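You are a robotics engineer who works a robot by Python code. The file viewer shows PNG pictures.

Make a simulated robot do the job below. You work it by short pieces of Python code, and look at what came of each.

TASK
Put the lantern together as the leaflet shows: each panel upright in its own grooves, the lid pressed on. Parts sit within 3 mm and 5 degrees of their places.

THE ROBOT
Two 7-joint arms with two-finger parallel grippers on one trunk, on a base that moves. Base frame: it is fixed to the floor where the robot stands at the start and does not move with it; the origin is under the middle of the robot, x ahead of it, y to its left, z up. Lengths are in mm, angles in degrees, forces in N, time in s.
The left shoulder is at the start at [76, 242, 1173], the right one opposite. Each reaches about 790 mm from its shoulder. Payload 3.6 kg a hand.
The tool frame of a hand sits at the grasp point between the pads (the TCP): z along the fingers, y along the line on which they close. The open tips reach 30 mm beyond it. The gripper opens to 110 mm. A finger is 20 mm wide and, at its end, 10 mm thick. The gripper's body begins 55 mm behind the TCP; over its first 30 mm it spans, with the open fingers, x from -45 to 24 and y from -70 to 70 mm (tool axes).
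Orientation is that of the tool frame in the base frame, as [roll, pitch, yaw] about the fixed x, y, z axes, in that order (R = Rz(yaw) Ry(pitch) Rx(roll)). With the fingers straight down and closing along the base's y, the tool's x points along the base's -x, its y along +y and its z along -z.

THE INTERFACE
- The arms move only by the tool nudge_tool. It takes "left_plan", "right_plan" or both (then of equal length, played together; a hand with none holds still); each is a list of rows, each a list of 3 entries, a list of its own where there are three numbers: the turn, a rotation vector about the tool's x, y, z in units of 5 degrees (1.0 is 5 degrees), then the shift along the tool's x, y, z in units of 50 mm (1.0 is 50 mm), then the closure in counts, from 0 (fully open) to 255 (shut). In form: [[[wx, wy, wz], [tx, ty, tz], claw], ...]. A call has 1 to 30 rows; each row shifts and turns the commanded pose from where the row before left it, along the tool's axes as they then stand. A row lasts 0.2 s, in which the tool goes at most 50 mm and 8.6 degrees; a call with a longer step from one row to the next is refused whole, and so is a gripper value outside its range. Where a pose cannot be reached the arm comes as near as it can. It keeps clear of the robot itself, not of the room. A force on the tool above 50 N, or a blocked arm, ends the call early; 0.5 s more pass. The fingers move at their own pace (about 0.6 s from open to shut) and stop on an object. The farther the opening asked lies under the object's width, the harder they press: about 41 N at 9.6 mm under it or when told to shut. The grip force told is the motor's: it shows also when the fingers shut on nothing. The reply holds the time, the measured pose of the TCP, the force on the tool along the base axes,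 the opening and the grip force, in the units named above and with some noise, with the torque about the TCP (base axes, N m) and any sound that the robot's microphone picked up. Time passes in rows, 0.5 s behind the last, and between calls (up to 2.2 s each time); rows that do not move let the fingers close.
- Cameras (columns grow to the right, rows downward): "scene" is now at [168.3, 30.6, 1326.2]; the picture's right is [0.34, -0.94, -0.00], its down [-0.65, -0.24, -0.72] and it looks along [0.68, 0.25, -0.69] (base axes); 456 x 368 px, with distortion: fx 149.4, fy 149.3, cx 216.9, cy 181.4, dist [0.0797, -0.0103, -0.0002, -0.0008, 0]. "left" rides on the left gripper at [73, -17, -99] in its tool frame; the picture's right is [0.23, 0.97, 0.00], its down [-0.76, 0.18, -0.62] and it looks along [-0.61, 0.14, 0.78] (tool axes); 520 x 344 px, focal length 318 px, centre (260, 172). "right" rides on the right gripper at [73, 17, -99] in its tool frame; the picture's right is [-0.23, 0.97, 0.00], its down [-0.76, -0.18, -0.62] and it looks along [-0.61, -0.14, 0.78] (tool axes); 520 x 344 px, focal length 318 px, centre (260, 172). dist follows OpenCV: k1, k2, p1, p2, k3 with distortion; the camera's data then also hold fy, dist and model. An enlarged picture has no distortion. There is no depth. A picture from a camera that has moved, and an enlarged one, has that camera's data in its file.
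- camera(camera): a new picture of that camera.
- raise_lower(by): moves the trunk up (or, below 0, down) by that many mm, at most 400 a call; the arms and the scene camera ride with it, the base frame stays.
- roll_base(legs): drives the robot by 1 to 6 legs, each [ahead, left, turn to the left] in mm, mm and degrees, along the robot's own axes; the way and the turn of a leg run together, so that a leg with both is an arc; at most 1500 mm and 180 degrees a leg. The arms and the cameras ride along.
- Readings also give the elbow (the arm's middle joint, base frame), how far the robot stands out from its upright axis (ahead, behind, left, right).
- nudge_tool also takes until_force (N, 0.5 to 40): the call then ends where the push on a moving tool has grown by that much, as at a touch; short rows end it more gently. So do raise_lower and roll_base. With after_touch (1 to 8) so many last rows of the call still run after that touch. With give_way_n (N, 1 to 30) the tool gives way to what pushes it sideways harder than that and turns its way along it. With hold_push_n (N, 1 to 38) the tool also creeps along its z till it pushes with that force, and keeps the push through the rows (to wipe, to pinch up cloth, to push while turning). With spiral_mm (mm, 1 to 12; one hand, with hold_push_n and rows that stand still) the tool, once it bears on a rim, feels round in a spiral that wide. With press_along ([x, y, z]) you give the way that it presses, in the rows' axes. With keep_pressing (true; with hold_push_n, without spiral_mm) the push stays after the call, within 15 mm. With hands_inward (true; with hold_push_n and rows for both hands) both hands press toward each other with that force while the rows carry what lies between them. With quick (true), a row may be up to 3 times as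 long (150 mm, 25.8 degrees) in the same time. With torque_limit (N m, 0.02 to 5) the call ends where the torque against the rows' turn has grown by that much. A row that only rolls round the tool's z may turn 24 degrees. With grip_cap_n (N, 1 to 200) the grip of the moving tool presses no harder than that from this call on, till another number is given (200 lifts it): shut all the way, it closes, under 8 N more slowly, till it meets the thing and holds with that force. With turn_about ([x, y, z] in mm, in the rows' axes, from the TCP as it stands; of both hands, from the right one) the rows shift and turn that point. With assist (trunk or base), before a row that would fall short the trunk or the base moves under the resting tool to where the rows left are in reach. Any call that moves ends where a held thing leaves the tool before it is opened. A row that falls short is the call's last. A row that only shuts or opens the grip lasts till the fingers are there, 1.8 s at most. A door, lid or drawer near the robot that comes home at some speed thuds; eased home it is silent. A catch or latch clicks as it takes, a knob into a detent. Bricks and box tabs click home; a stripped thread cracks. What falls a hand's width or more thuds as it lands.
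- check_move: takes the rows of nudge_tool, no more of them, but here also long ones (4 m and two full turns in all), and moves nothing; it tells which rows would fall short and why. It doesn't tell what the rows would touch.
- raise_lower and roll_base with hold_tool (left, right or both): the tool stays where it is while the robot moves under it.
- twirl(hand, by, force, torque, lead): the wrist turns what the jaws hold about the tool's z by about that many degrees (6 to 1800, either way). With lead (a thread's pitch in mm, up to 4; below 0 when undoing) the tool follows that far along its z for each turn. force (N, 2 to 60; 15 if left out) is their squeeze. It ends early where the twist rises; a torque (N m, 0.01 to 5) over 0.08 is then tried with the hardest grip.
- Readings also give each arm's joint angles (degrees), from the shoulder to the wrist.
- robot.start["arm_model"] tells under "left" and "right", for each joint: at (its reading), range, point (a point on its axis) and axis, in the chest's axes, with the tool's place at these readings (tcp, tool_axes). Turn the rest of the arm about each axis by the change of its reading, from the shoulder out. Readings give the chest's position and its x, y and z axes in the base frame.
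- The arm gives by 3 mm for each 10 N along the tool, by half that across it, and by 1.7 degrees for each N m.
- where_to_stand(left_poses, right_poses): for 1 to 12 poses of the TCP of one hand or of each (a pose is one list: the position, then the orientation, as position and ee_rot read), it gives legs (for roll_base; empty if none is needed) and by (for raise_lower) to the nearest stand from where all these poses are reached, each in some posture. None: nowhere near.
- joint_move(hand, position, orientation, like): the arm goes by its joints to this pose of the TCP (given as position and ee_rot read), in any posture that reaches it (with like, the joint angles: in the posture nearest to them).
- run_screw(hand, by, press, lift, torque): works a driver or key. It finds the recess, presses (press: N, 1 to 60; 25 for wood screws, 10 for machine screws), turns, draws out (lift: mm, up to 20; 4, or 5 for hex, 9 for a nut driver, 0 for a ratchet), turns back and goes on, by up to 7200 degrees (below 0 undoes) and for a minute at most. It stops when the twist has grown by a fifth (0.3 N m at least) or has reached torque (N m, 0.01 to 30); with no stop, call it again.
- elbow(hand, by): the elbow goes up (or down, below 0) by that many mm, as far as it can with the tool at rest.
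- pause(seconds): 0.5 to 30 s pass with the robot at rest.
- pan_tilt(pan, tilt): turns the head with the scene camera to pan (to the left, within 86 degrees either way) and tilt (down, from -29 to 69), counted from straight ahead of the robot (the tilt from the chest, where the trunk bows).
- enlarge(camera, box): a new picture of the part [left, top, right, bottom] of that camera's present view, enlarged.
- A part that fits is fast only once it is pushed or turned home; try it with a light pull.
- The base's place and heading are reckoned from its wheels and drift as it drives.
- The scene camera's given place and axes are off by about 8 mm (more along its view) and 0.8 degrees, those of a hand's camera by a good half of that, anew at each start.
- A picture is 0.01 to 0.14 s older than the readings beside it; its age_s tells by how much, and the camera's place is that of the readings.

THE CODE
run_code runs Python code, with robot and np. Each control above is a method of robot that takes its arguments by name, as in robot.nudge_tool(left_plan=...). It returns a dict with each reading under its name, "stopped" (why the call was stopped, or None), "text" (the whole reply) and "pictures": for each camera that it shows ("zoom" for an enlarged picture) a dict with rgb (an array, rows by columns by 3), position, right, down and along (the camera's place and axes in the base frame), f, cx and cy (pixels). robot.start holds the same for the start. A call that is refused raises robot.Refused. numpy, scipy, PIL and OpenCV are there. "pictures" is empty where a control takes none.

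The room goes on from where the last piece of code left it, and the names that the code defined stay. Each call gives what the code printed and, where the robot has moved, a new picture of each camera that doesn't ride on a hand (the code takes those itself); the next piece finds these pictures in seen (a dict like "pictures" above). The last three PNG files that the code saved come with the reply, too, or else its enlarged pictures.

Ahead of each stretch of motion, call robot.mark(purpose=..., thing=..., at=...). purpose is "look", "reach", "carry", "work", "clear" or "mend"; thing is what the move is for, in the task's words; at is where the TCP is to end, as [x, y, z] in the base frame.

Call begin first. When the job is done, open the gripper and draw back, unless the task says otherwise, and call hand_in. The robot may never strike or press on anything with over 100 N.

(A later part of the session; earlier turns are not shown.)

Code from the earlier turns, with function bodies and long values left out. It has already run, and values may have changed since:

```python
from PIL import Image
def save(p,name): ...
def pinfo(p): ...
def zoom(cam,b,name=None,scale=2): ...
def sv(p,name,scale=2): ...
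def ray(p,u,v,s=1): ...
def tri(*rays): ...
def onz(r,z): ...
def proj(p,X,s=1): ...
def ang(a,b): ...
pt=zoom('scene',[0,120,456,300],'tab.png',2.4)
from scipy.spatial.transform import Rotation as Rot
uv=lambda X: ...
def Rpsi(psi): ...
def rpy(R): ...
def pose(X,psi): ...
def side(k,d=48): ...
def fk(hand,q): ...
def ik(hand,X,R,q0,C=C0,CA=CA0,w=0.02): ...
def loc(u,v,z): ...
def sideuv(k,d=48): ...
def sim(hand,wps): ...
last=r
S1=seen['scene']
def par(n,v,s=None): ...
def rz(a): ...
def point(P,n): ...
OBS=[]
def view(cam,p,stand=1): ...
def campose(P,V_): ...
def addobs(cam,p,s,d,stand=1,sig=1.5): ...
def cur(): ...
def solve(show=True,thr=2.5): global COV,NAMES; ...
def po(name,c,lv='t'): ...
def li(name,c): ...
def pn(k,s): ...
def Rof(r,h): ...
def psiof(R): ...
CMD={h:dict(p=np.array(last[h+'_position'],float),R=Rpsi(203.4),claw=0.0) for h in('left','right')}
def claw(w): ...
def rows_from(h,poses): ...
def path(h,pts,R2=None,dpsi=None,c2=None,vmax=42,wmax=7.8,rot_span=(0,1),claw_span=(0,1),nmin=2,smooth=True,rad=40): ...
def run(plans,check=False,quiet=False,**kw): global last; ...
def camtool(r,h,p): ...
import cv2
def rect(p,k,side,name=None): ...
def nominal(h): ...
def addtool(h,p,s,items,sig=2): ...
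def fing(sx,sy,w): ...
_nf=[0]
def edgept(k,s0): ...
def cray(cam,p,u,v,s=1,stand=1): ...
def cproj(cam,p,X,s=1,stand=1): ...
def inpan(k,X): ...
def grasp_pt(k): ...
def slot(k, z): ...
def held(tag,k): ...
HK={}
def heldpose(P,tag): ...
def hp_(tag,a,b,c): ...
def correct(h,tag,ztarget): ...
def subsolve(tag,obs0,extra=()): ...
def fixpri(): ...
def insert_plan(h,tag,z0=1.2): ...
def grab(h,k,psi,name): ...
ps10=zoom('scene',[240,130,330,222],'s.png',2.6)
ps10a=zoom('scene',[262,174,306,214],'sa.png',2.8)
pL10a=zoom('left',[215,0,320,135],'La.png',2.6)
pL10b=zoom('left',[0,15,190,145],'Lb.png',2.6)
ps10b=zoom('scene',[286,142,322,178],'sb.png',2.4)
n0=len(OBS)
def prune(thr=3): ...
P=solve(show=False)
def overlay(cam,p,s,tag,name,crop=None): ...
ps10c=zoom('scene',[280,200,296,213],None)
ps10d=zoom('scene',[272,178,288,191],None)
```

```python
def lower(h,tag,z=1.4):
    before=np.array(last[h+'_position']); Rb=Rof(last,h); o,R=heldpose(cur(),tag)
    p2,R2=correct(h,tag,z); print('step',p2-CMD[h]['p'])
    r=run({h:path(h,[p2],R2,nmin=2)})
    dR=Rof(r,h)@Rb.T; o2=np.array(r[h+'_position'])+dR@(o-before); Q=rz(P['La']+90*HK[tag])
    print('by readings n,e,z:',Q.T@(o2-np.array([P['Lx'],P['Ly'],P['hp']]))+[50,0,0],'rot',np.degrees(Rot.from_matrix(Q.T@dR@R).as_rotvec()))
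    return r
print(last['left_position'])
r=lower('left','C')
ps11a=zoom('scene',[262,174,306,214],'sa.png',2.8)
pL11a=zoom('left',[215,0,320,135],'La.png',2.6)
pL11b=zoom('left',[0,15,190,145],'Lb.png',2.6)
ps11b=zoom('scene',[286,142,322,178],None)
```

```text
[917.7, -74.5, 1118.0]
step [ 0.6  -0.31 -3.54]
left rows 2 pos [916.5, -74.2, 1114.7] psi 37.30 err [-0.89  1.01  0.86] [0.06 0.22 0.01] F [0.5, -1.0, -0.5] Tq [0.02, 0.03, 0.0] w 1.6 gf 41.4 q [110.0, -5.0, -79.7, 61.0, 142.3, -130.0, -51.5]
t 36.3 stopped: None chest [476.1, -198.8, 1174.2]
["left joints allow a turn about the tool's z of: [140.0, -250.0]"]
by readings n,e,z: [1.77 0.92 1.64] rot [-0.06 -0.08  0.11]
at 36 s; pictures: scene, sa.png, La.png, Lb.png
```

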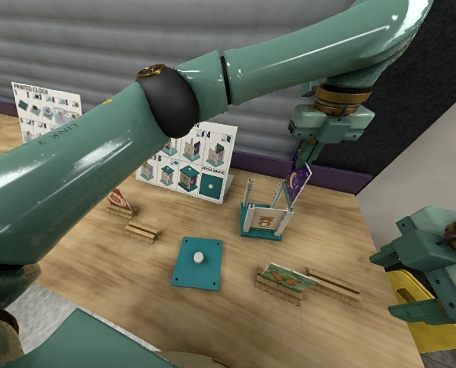

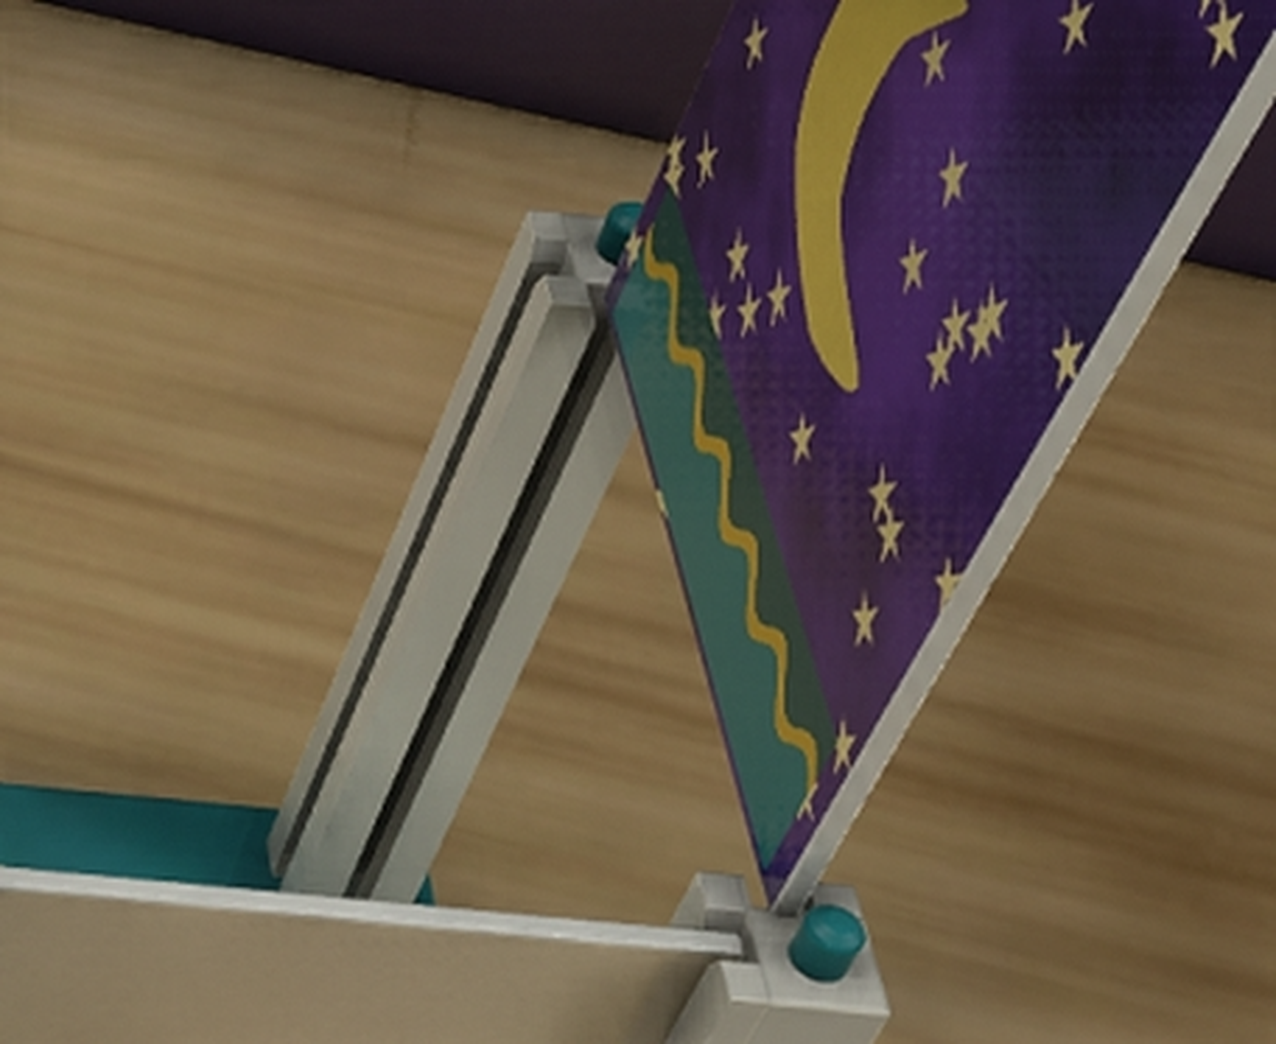

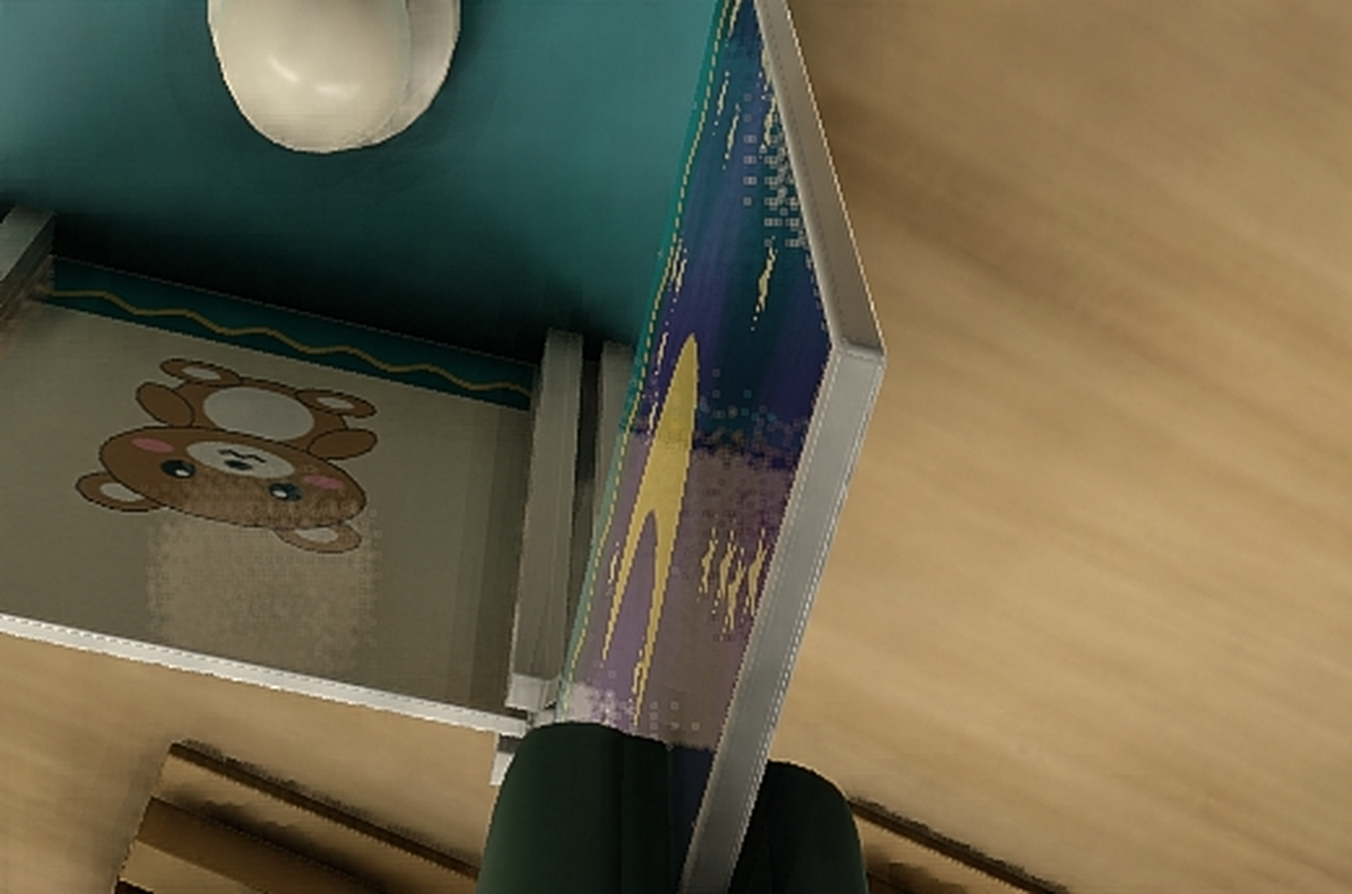

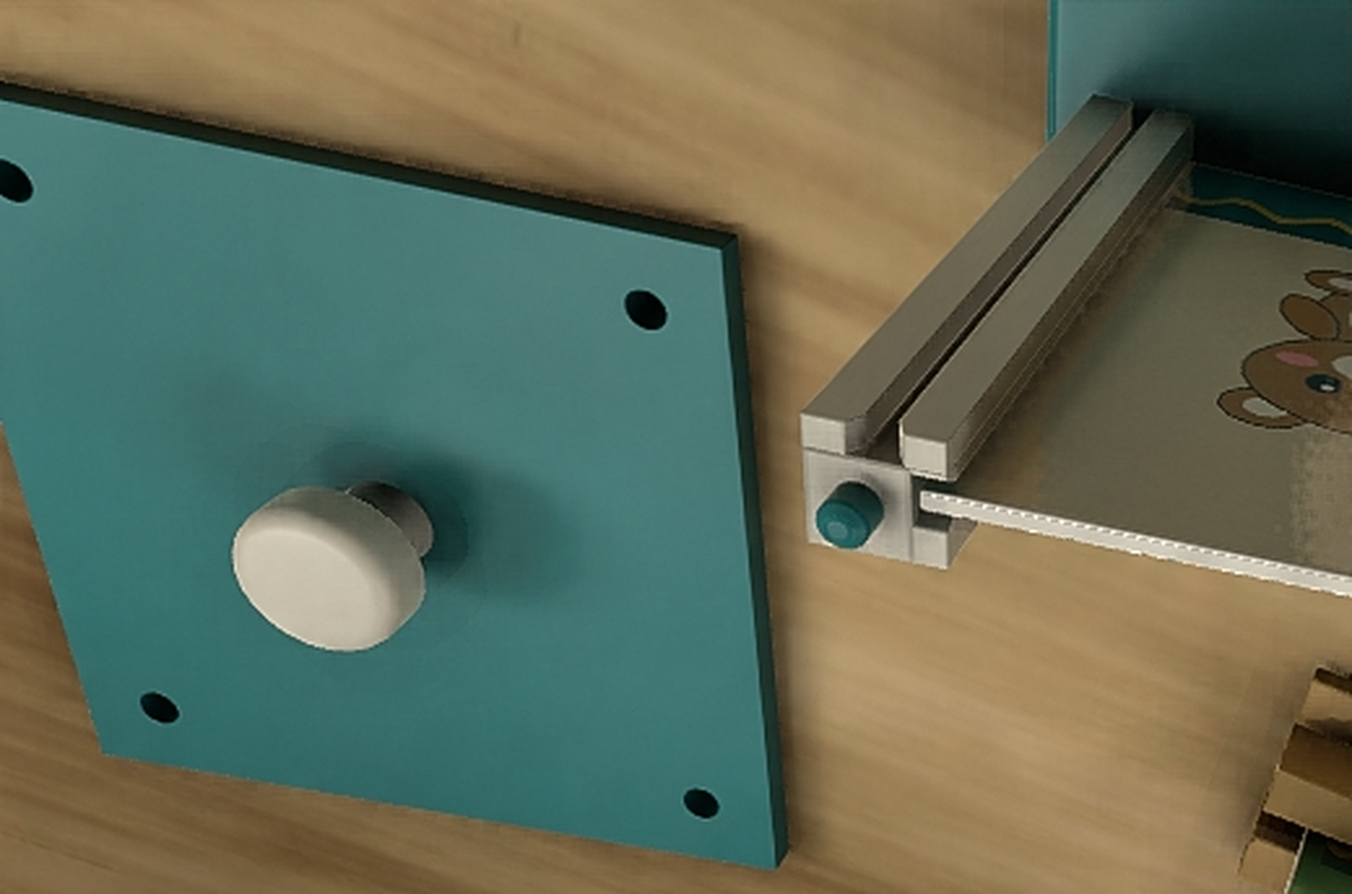

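```python
def track(p1,p2,s,uvs,r=9,sr=22):
    a=p1['rgb'].astype('f4'); b=p2['rgb'].astype('f4'); out=[]
    for (u,v) in uvs:
        x=(u+0.5)/s-0.5; y=(v+0.5)/s-0.5
        tpl=cv2.getRectSubPix(a,(2*r+1,2*r+1),(x,y)); win=cv2.getRectSubPix(b,(2*(r+sr)+1,2*(r+sr)+1),(x,y))
        m=cv2.matchTemplate(win,tpl,cv2.TM_CCOEFF_NORMED); j,i=np.unravel_index(m.argmax(),m.shape)
        if 0<i<2*sr and 0<j<2*sr:
            di=0.5*(m[j,i-1]-m[j,i+1])/(m[j,i-1]-2*m[j,i]+m[j,i+1]); dj=0.5*(m[j-1,i]-m[j+1,i])/(m[j-1,i]-2*m[j,i]+m[j+1,i])
        else: di=dj=0
        out.append((u+(i+di-sr)*s,v+(j+dj-sr)*s,float(m.max())))
    return out
def onheld(tag,a,cam,p,u,v,s):
    """panel coordinates of a pixel on face a"""
    Pc=cur(); o,R=heldpose(Pc,tag); t,d=cray(cam,p,u,v,s); t=R.T@(t-o); d=R.T@d
    return t+d*(a*Pc['th']/2-t[0])/d[0]
def hfix(tag,X): return ('fn',lambda P:heldpose(P,tag)[0]+heldpose(P,tag)[1]@X,f'{tag}fix{np.round(X)}')
def transfer(cam,p1,p2,s,names,tag1=None,tag2=None,pix=(),face=1,r=9,same=()):
    """world points (names) and marks on the held panel (pix in p1) followed from p1 into p2"""
    Pc=cur(); items=[]
    uvs=[cproj(cam,p1,point(Pc,n),s) for n in names]
    for n,uv0,(u,v,q) in zip(names,uvs,track(p1,p2,s,uvs,r=r)):
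        if q>0.85: items.append((n,(u,v)))
        else: print('lost',n,q)
    for uv0,(u,v,q) in zip(pix,track(p1,p2,s,pix,r=r)):
        if q>0.85: items.append((hfix(tag2,onheld(tag1,face,cam,p1,*uv0,s)),(u,v)))
        else: print('lost',uv0,q)
    for X in same: # points that ride with the hand: same pixel
        o,R=heldpose(Pc,tag1); items.append((hfix(tag2,np.array(X,float)),cproj(cam,p1,o+R@np.array(X,float),s)))
    addobs(cam,p2,s,items,sig=0.8)
n0=len(OBS); NF0=_nf[0]; held('D',1)
transfer('scene',ps10a,ps11a,2.8,[po('BR','oi'),po('BR','ii'),po('FR','ii'),po('FR','oi'),po('FR','oo'),po('FR','og'),po('BR','oi','b')],'C','D',[(717,125),(750,220),(760,277),(814,402),(877,582),(895,456),(966,137),(926,226),(862,345),(790,600),(720,410)],face=1,r=7)
transfer('scene',ps10b,ps11b,2.4,[],'C','D',[(334,461),(504,695),(504,772),(637,725),(649,780),(366,810)],face=1,r=9)
transfer('left',pL10a,pL11a,2.6,[po('FR','ii'),po('FR','ii','b')],'C','D',same=[(0,-45,129),(0,0,129),(0,45,0),(0,-20,0)],r=6)
transfer('left',pL10b,pL11b,2.6,[po('FL',c) for c in('io','ii','oo','oi','og')]+[po('FL','io','b'),li('BR','h'),li('FR','h'),li('FL','h'),li('BR','c'),li('FR','c')])
fixpri(); P=subsolve('D',n0)
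```

```text
rms 10.51
  big v14 scene Dfix[ 1. 23. 18.] [18.99 67.49]
  big v14 scene Dfix[ 1. -7. 15.] [17.39 61.84]
D_n=0.36±0.08; D_e=1.27±0.09; D_z=0.41±0.12; D_yaw=0.13±0.07; D_roll=-0.01±0.04; D_tilt=-0.13±0.04; v14_t0=-0.08±0.41; v14_r0=-0.00±0.04; v14_t1=0.00±0.38; v14_r1=0.02±0.04; v14_t2=-0.07±0.38; v14_r2=0.00±0.05; v15_t0=-0.92±0.13; v15_r0=-0.00±0.03; v15_t1=0.38±0.15; v15_r1=0.08±0.02; v15_t2=0.94±0.17; v15_r2=-0.10±0.03
at 36 s; pictures: none, as the robot has not moved
```

```python
prune(4); P=subsolve('D',n0)
pl_=insert_plan('left','D',z0=0.6); print(pl_[0][0]-CMD['left']['p'],pl_[-1][0])
r=run({'left':pl_},until_force=4)
ps12=zoom('scene',[232,165,316,245],'sa.png',2.8)
```

```text
dropped 2
rms 0.37
D_n=0.28±0.08; D_e=1.36±0.09; D_z=0.36±0.11; D_yaw=0.12±0.07; D_roll=0.02±0.04; D_tilt=-0.09±0.04; v14_t0=0.12±0.41; v14_r0=0.02±0.04; v14_t1=0.08±0.38; v14_r1=0.01±0.04; v14_t2=0.09±0.37; v14_r2=0.02±0.05; v15_t0=-0.91±0.13; v15_r0=-0.01±0.03; v15_t1=0.37±0.15; v15_r1=0.08±0.02; v15_t2=0.94±0.17; v15_r2=-0.08±0.03
[1.08 0.75 0.24] [918.47 -74.46 982.32]
left rows 19 pos [918.2, -74.2, 988.9] psi 37.40 err [-0.27  0.26  6.58] [ 0.07 -0.13  0.23] F [2.4, -1.3, -1.6] Tq [0.04, -0.16, 0.05] w 1.6 gf 41.2 q [94.3, -2.5, -81.2, 68.3, 122.1, -118.6, -56.0]
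t 43.2 stopped: stopped in row 17 (left hand): the force on the tool changed by as much as was asked; the commanded pose now lies on the row's line, as far along as the tool got chest [476.0, -199.4, 1175.0]
["left joints allow a turn about the tool's z of: [130.0, -260.0]", "stopped in row 17 (left hand): the force on the tool changed by as much as was asked; the commanded pose now lies on the row's line, as far along as the tool got"]
at 43 s; pictures: scene, sa.png
```

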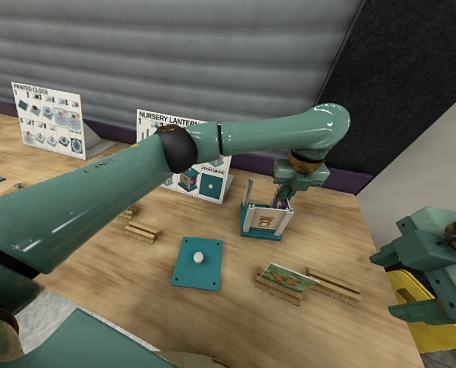

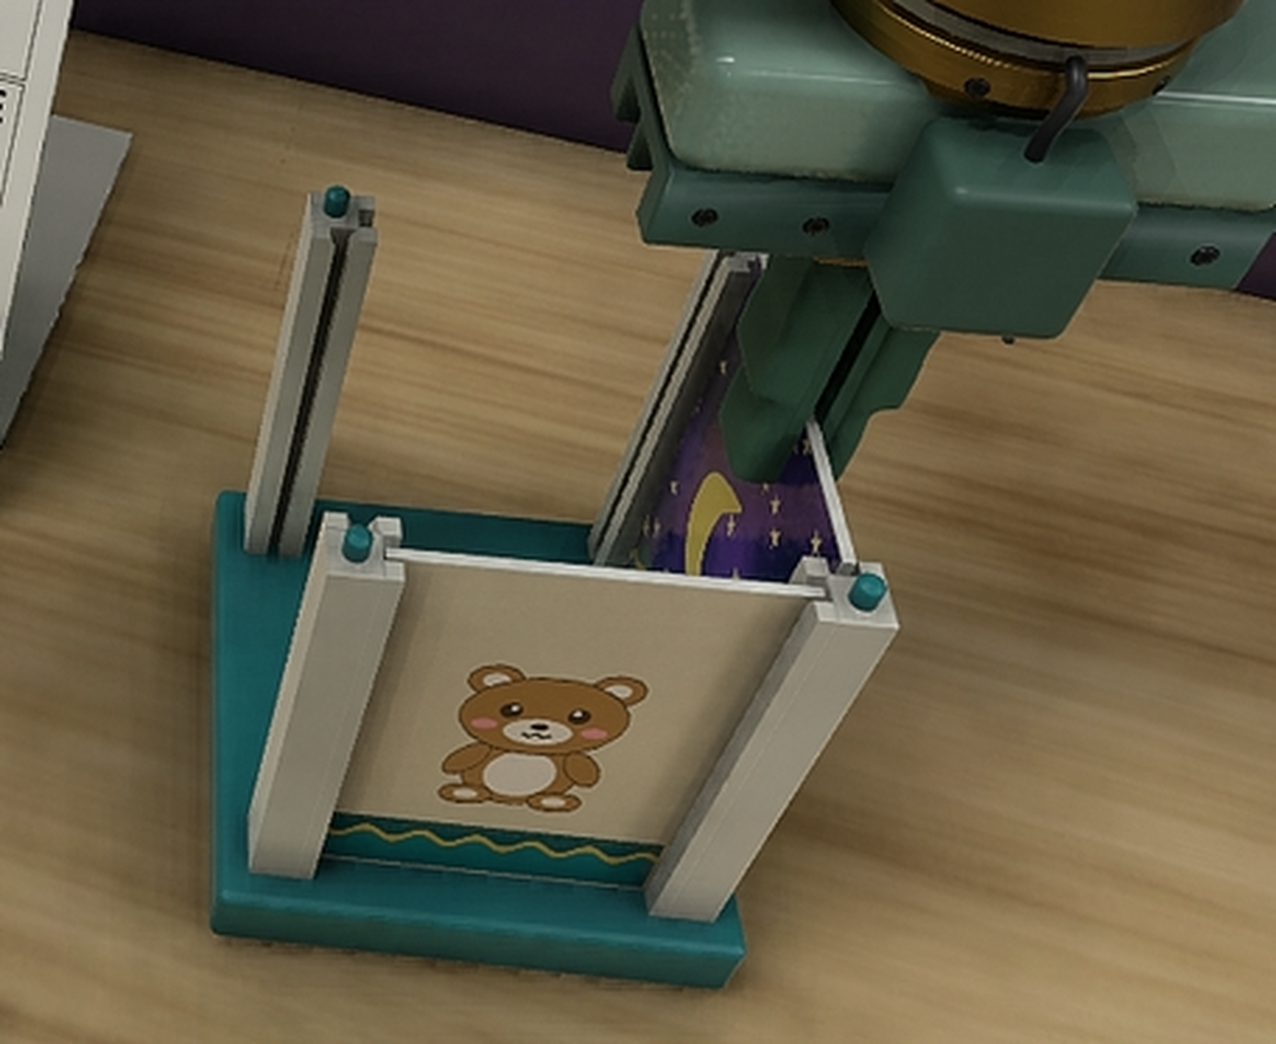

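```python
CMD['left']['p'][2]=988.5
p0=CMD['left']['p'].copy(); R0_=CMD['left']['R']
side_=np.array([0.3,-0.2,0])
pl_=[(p0+side_-[0,0,d],R0_,255) for d in (1.5,3,4.5,5.7,6.7)]
r=run({'left':pl_},until_force=6)
ps12=zoom('scene',[262,174,306,214],'sa.png',2.8)
L12=robot.camera(camera='left')['pictures']['left']; sv(L12,'L12.png',2.2)
```

```text
left rows 5 pos [918.1, -74.8, 982.3] psi 37.40 err [-0.67 -0.14  0.5 ] [-0.07 -0.11  0.23] F [1.4, -1.5, 1.2] Tq [0.02, -0.11, -0.01] w 1.6 gf 41.4 q [93.5, -2.6, -81.3, 68.0, 121.2, -118.1, -56.6]
t 44.5 stopped: None chest [475.0, -199.5, 1175.0]
["left joints allow a turn about the tool's z of: [130.0, -260.0]"]
at 44 s; pictures: scene, sa.png, L12.png
```

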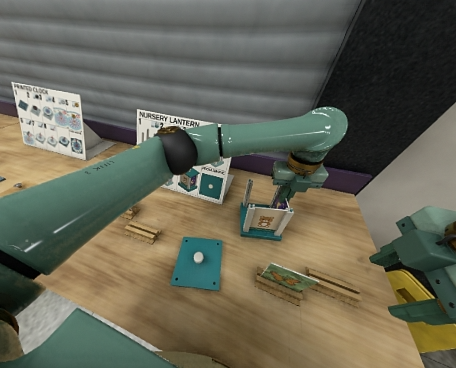

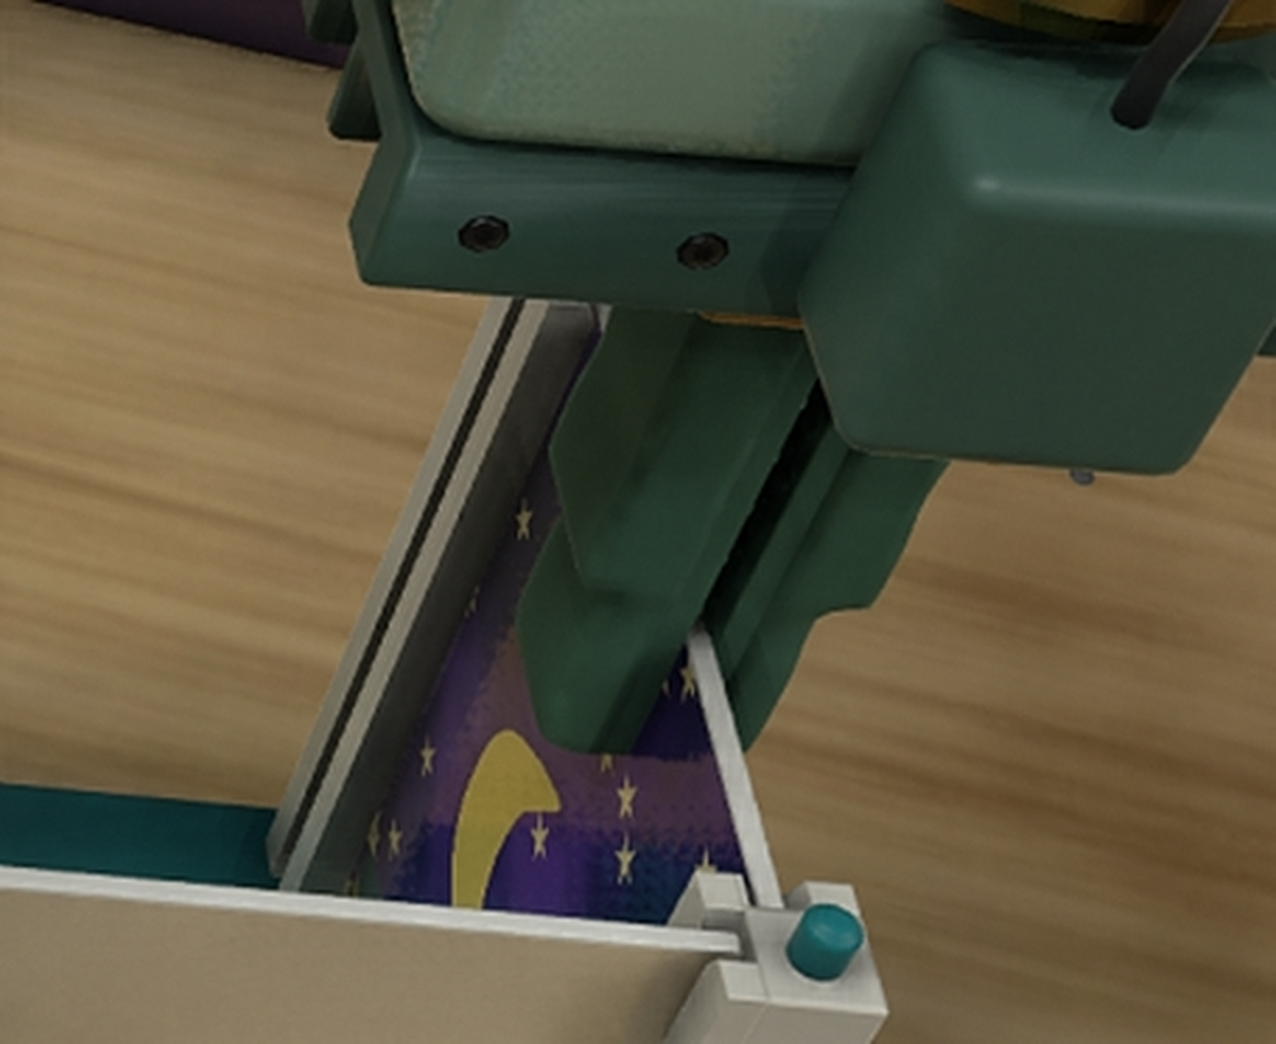

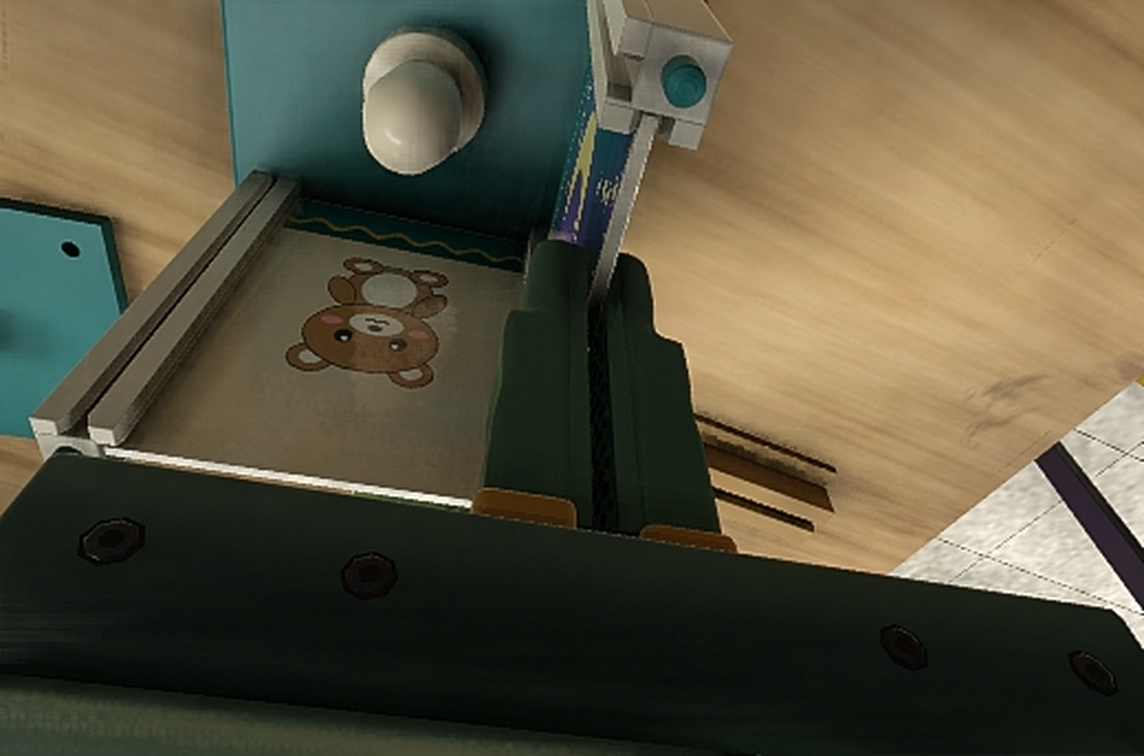

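```python
def und(p,u,v):
    K=np.array([[p['f'],0,p['cx']],[0,p['fy'],p['cy']],[0,0,1]])
    x,y=cv2.undistortPoints(np.array([[[u,v]]],float),K,p['dist'])[0,0]
    return p['cx']+x*p['f'],p['cy']+y*p['f']
for nm,a,b in [('TR',(602,207),(237,126)),('TL',(372,210),(137,110)),('BR',(599,370),(221,203)),('BL',(388,374),(136,180))]:
    X,e=tri(cray('scene',pt,*a,2.4,stand=0),cray('scene',S1,*und(S1,*b))); print(nm,X,uv(X),e)
```

```text
TR [ 980.38  171.51 1089.13] (968, -232) [1.2, 1.2]
TL [ 813.88  556.94 1085.11] (968, 188) [2.3, 2.3]
BR [847.73 113.1  827.37] (823, -233) [4.8, 4.8]
BL [678.96 501.82 823.36] (822, 191) [3.7, 3.7]
at 44 s; pictures: none, as the robot has not moved
```

```python
def release(h,dest,psi,name,w2=60,zup=1050,dpsi=None):
    p0=CMD[h]['p'].copy(); R0_=CMD[h]['R']
    robot.mark(purpose='clear',thing=name,at=[float(x) for x in dest])
    sv_=dict(CMD[h]); CMD[h]['claw']=claw(26)
    pl_=path(h,[np.array([p0[0],p0[1],zup]),dest],Rpsi(psi),dpsi=dpsi,c2=claw(w2),rot_span=(0.18,1),claw_span=(0.18,1),rad=35,vmax=44)
    CMD[h]=sv_
    pl_=[(p0,R0_,claw(26))]+pl_
    r=run({h:pl_},check=True)
    if 'every row' in r['text']: return run({h:pl_})
g=grasp_pt('pom')
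r=release('left',g+[0,0,65],90+P['poma'],'the moon panel')
L13=robot.camera(camera='left')['pictures']['left']; sv(L13,'L13.png',2.2)
pL13a=zoom('left',[200,0,320,160],'La.png',2.6)
ps13=zoom('scene',[230,174,304,246],'sa.png',2.6)
```

```text
18 rows: every row is in reach
left rows 18 pos [569.9, 367.2, 1028.2] psi 114.00 err [-0.18 -0.03 -1.84] [-0.05 -0.13 -0.12] F [0.4, -0.2, 0.0] Tq [-0.01, 0.01, -0.01] w 59.8 gf 0.1 q [103.5, 92.4, -85.3, 112.7, 135.2, -121.6, -27.1]
t 49.7 stopped: None chest [474.8, -198.9, 1175.3]
["left joints allow a turn about the tool's z of: [140.0, -200.0]"]
at 50 s; pictures: scene, L13.png, La.png, sa.png
```

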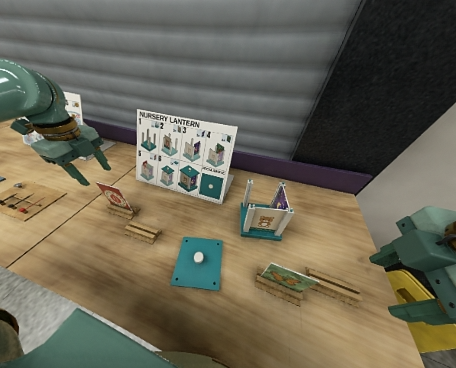

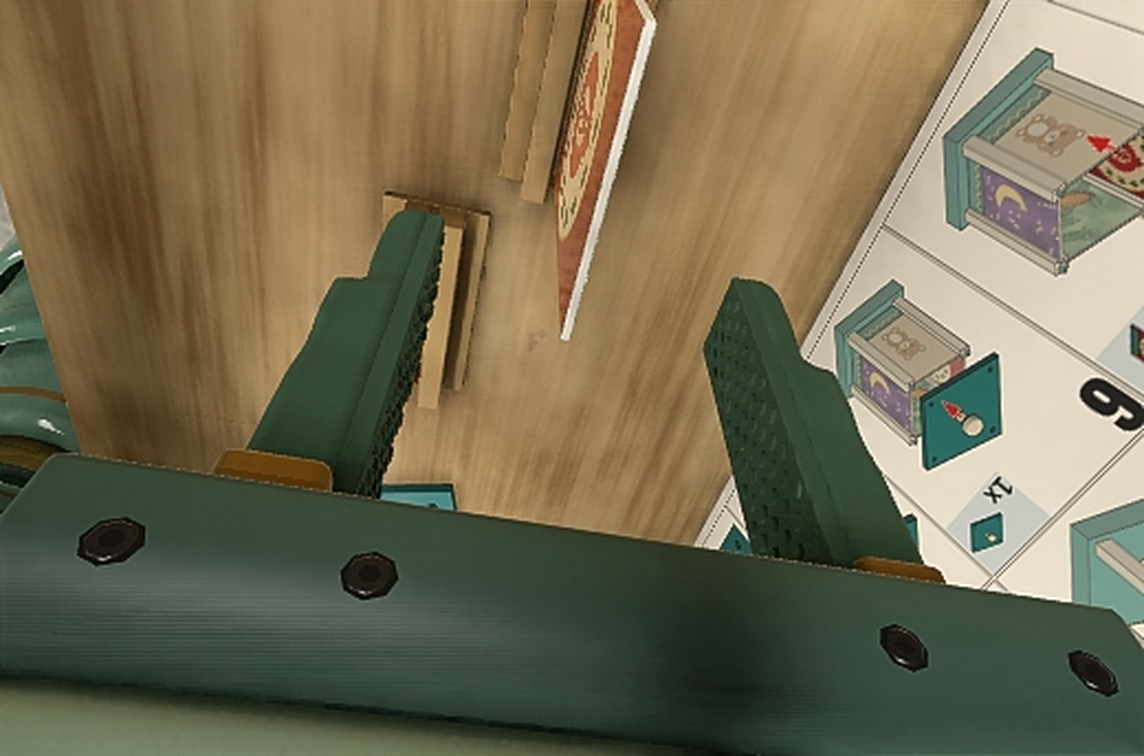

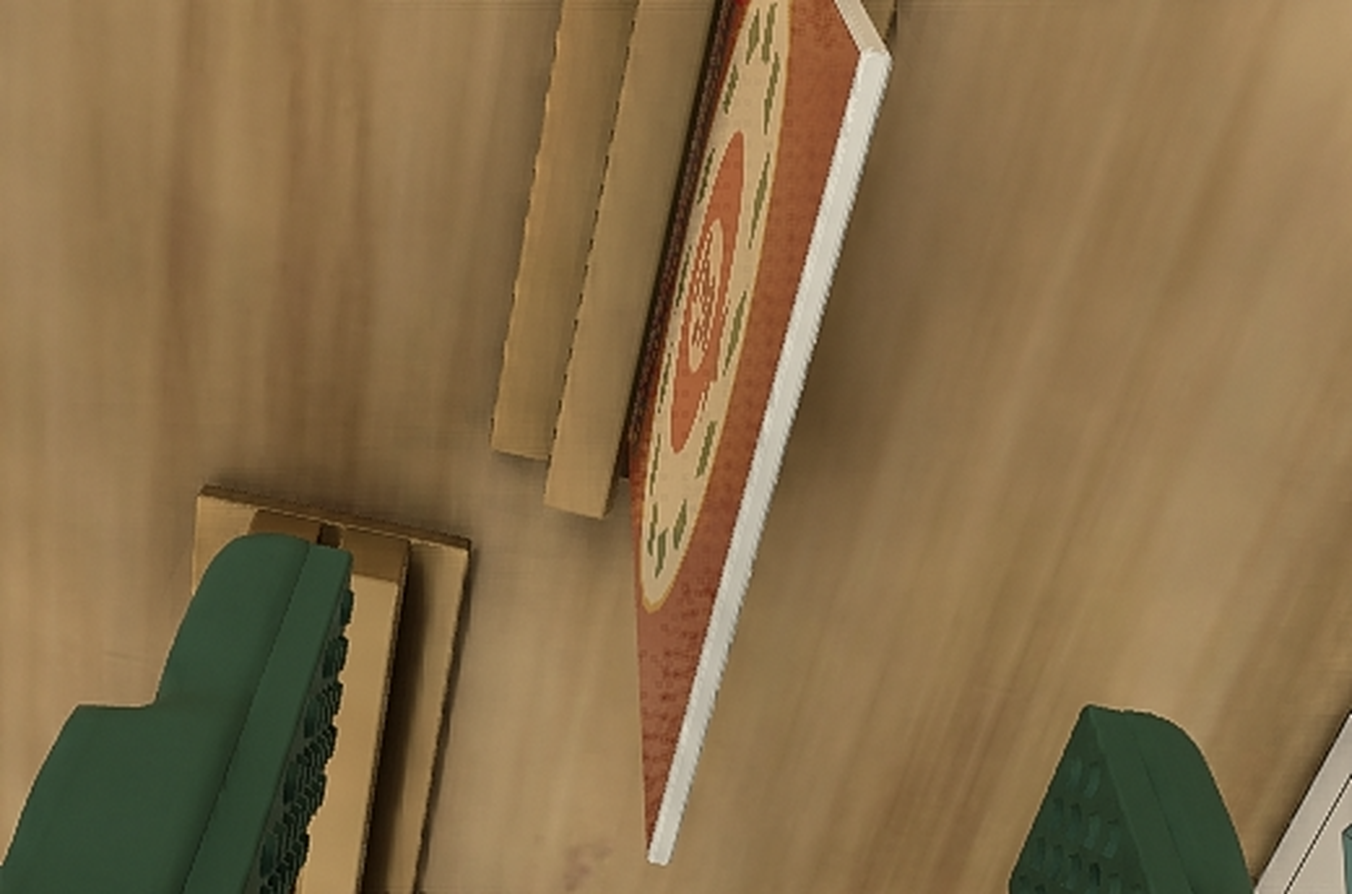

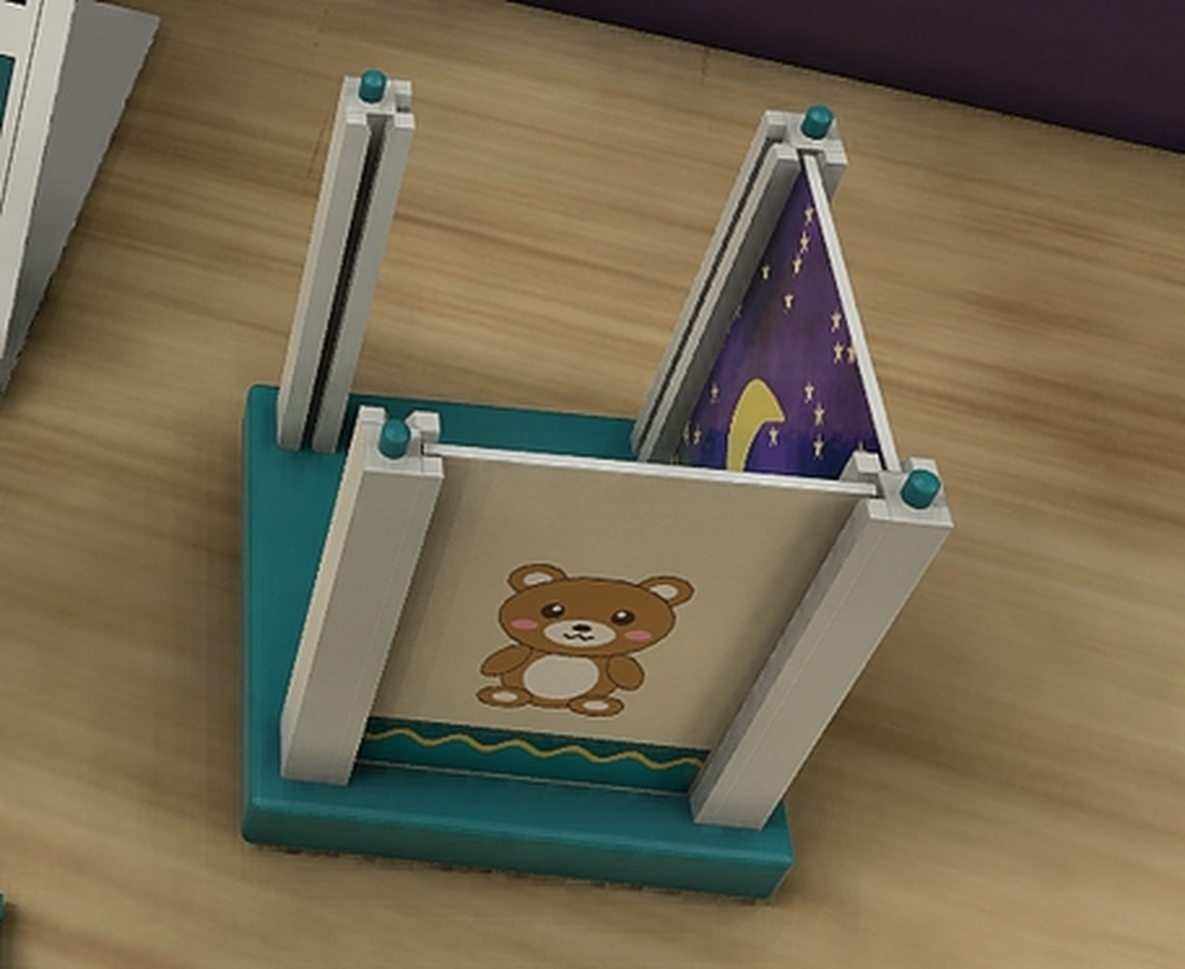

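```python
addobs('left',pL13a,2.6,{pn('pom','L'):(876,53),pn('pom','R'):(658,864)})
r=grab('right','butt',270+P['butta'],'the butterfly panel')
R14=robot.camera(camera='right')['pictures']['right']; sv(R14,'R14.png',2.2)
g=CMD['right']['p']; hb_=g[2]-(P['Hs']-P['H'])
hov=slot(2,P['hp']+3+hb_); print(hov,hb_)
pl_=path('right',[np.array([g[0],g[1],1142]),np.array([hov[0],hov[1],1142]),hov],Rpsi(270+P['La']),rot_span=(0.2,0.8),vmax=36,rad=75)
print(np.array([x[0] for x in pl_]))
r=run({'right':pl_},check=True)
```

```text
right rows 10 pos [758.7, -172.0, 963.5] psi 294.20 err [ 1.18  1.38 -1.54] [0.01 0.22 0.15] F [-0.3, -0.7, 0.7] Tq [-0.01, 0.03, -0.01] w 1.6 gf 41.4 q [92.7, 30.9, -87.5, 132.7, -131.9, 113.7, 153.4]
t 52.5 stopped: None chest [474.8, -198.9, 1175.3]
["right joints allow a turn about the tool's z of: [40.0, -340.0]"]
[ 926.44   -4.87 1116.58] 138.23927407578117
[[ 757.52 -173.38  976.62]
 [ 757.52 -173.38 1001.42]
 [ 757.52 -173.38 1034.5 ]
 [ 757.54 -173.36 1067.58]
 [ 761.02 -169.9  1100.15]
 [ 773.96 -156.98 1127.13]
 [ 795.26 -135.74 1140.01]
 [ 818.59 -112.46 1142.  ]
 [ 842.01  -89.1  1142.  ]
 [ 865.43  -65.74 1142.  ]
 [ 888.84  -42.38 1141.66]
 [ 912.17  -19.11 1139.01]
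 [ 926.44   -4.87 1128.16]
 [ 926.44   -4.87 1116.58]]
14 rows: every row is in reach
at 53 s; pictures: scene, R14.png
```

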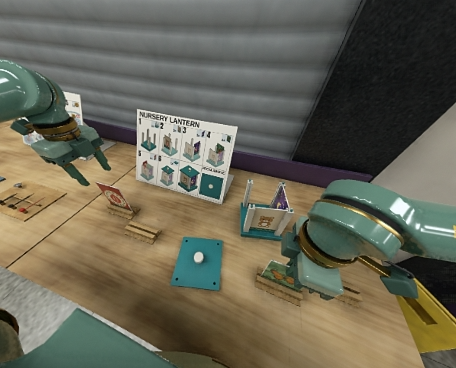

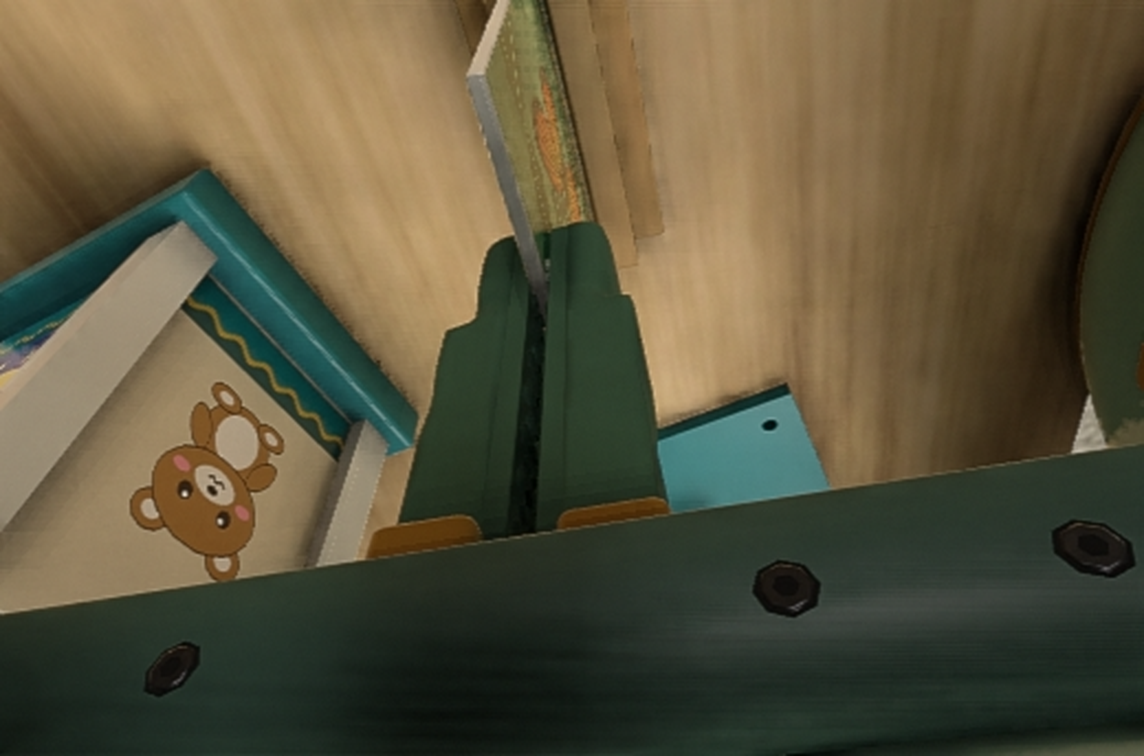

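```python
robot.mark(purpose='carry',thing='the butterfly panel',at=[float(hov[0]),float(hov[1]),float(P['hb']+hb_)])
r=run({'right':pl_})
R15=robot.camera(camera='right')['pictures']['right']; sv(R15,'R15.png',2.2)
ps15a=zoom('scene',[244,172,290,190],'sa.png',2.8)
ps15=zoom('scene',[240,140,310,222],'s.png',2.6)
```

```text
right rows 14 pos [927.6, -4.0, 1117.6] psi 307.40 err [1.16 0.87 1.02] [ 0.36  0.02 -0.02] F [0.0, -0.4, -0.8] Tq [0.04, 0.0, 0.01] w 1.6 gf 41.1 q [116.2, 3.2, -91.7, 60.8, -115.5, 120.1, 93.4]
t 55.9 stopped: None chest [474.8, -198.6, 1175.3]
["right joints allow a turn about the tool's z of: [100.0, -260.0]"]
at 56 s; pictures: scene, R15.png, sa.png, s.png
```

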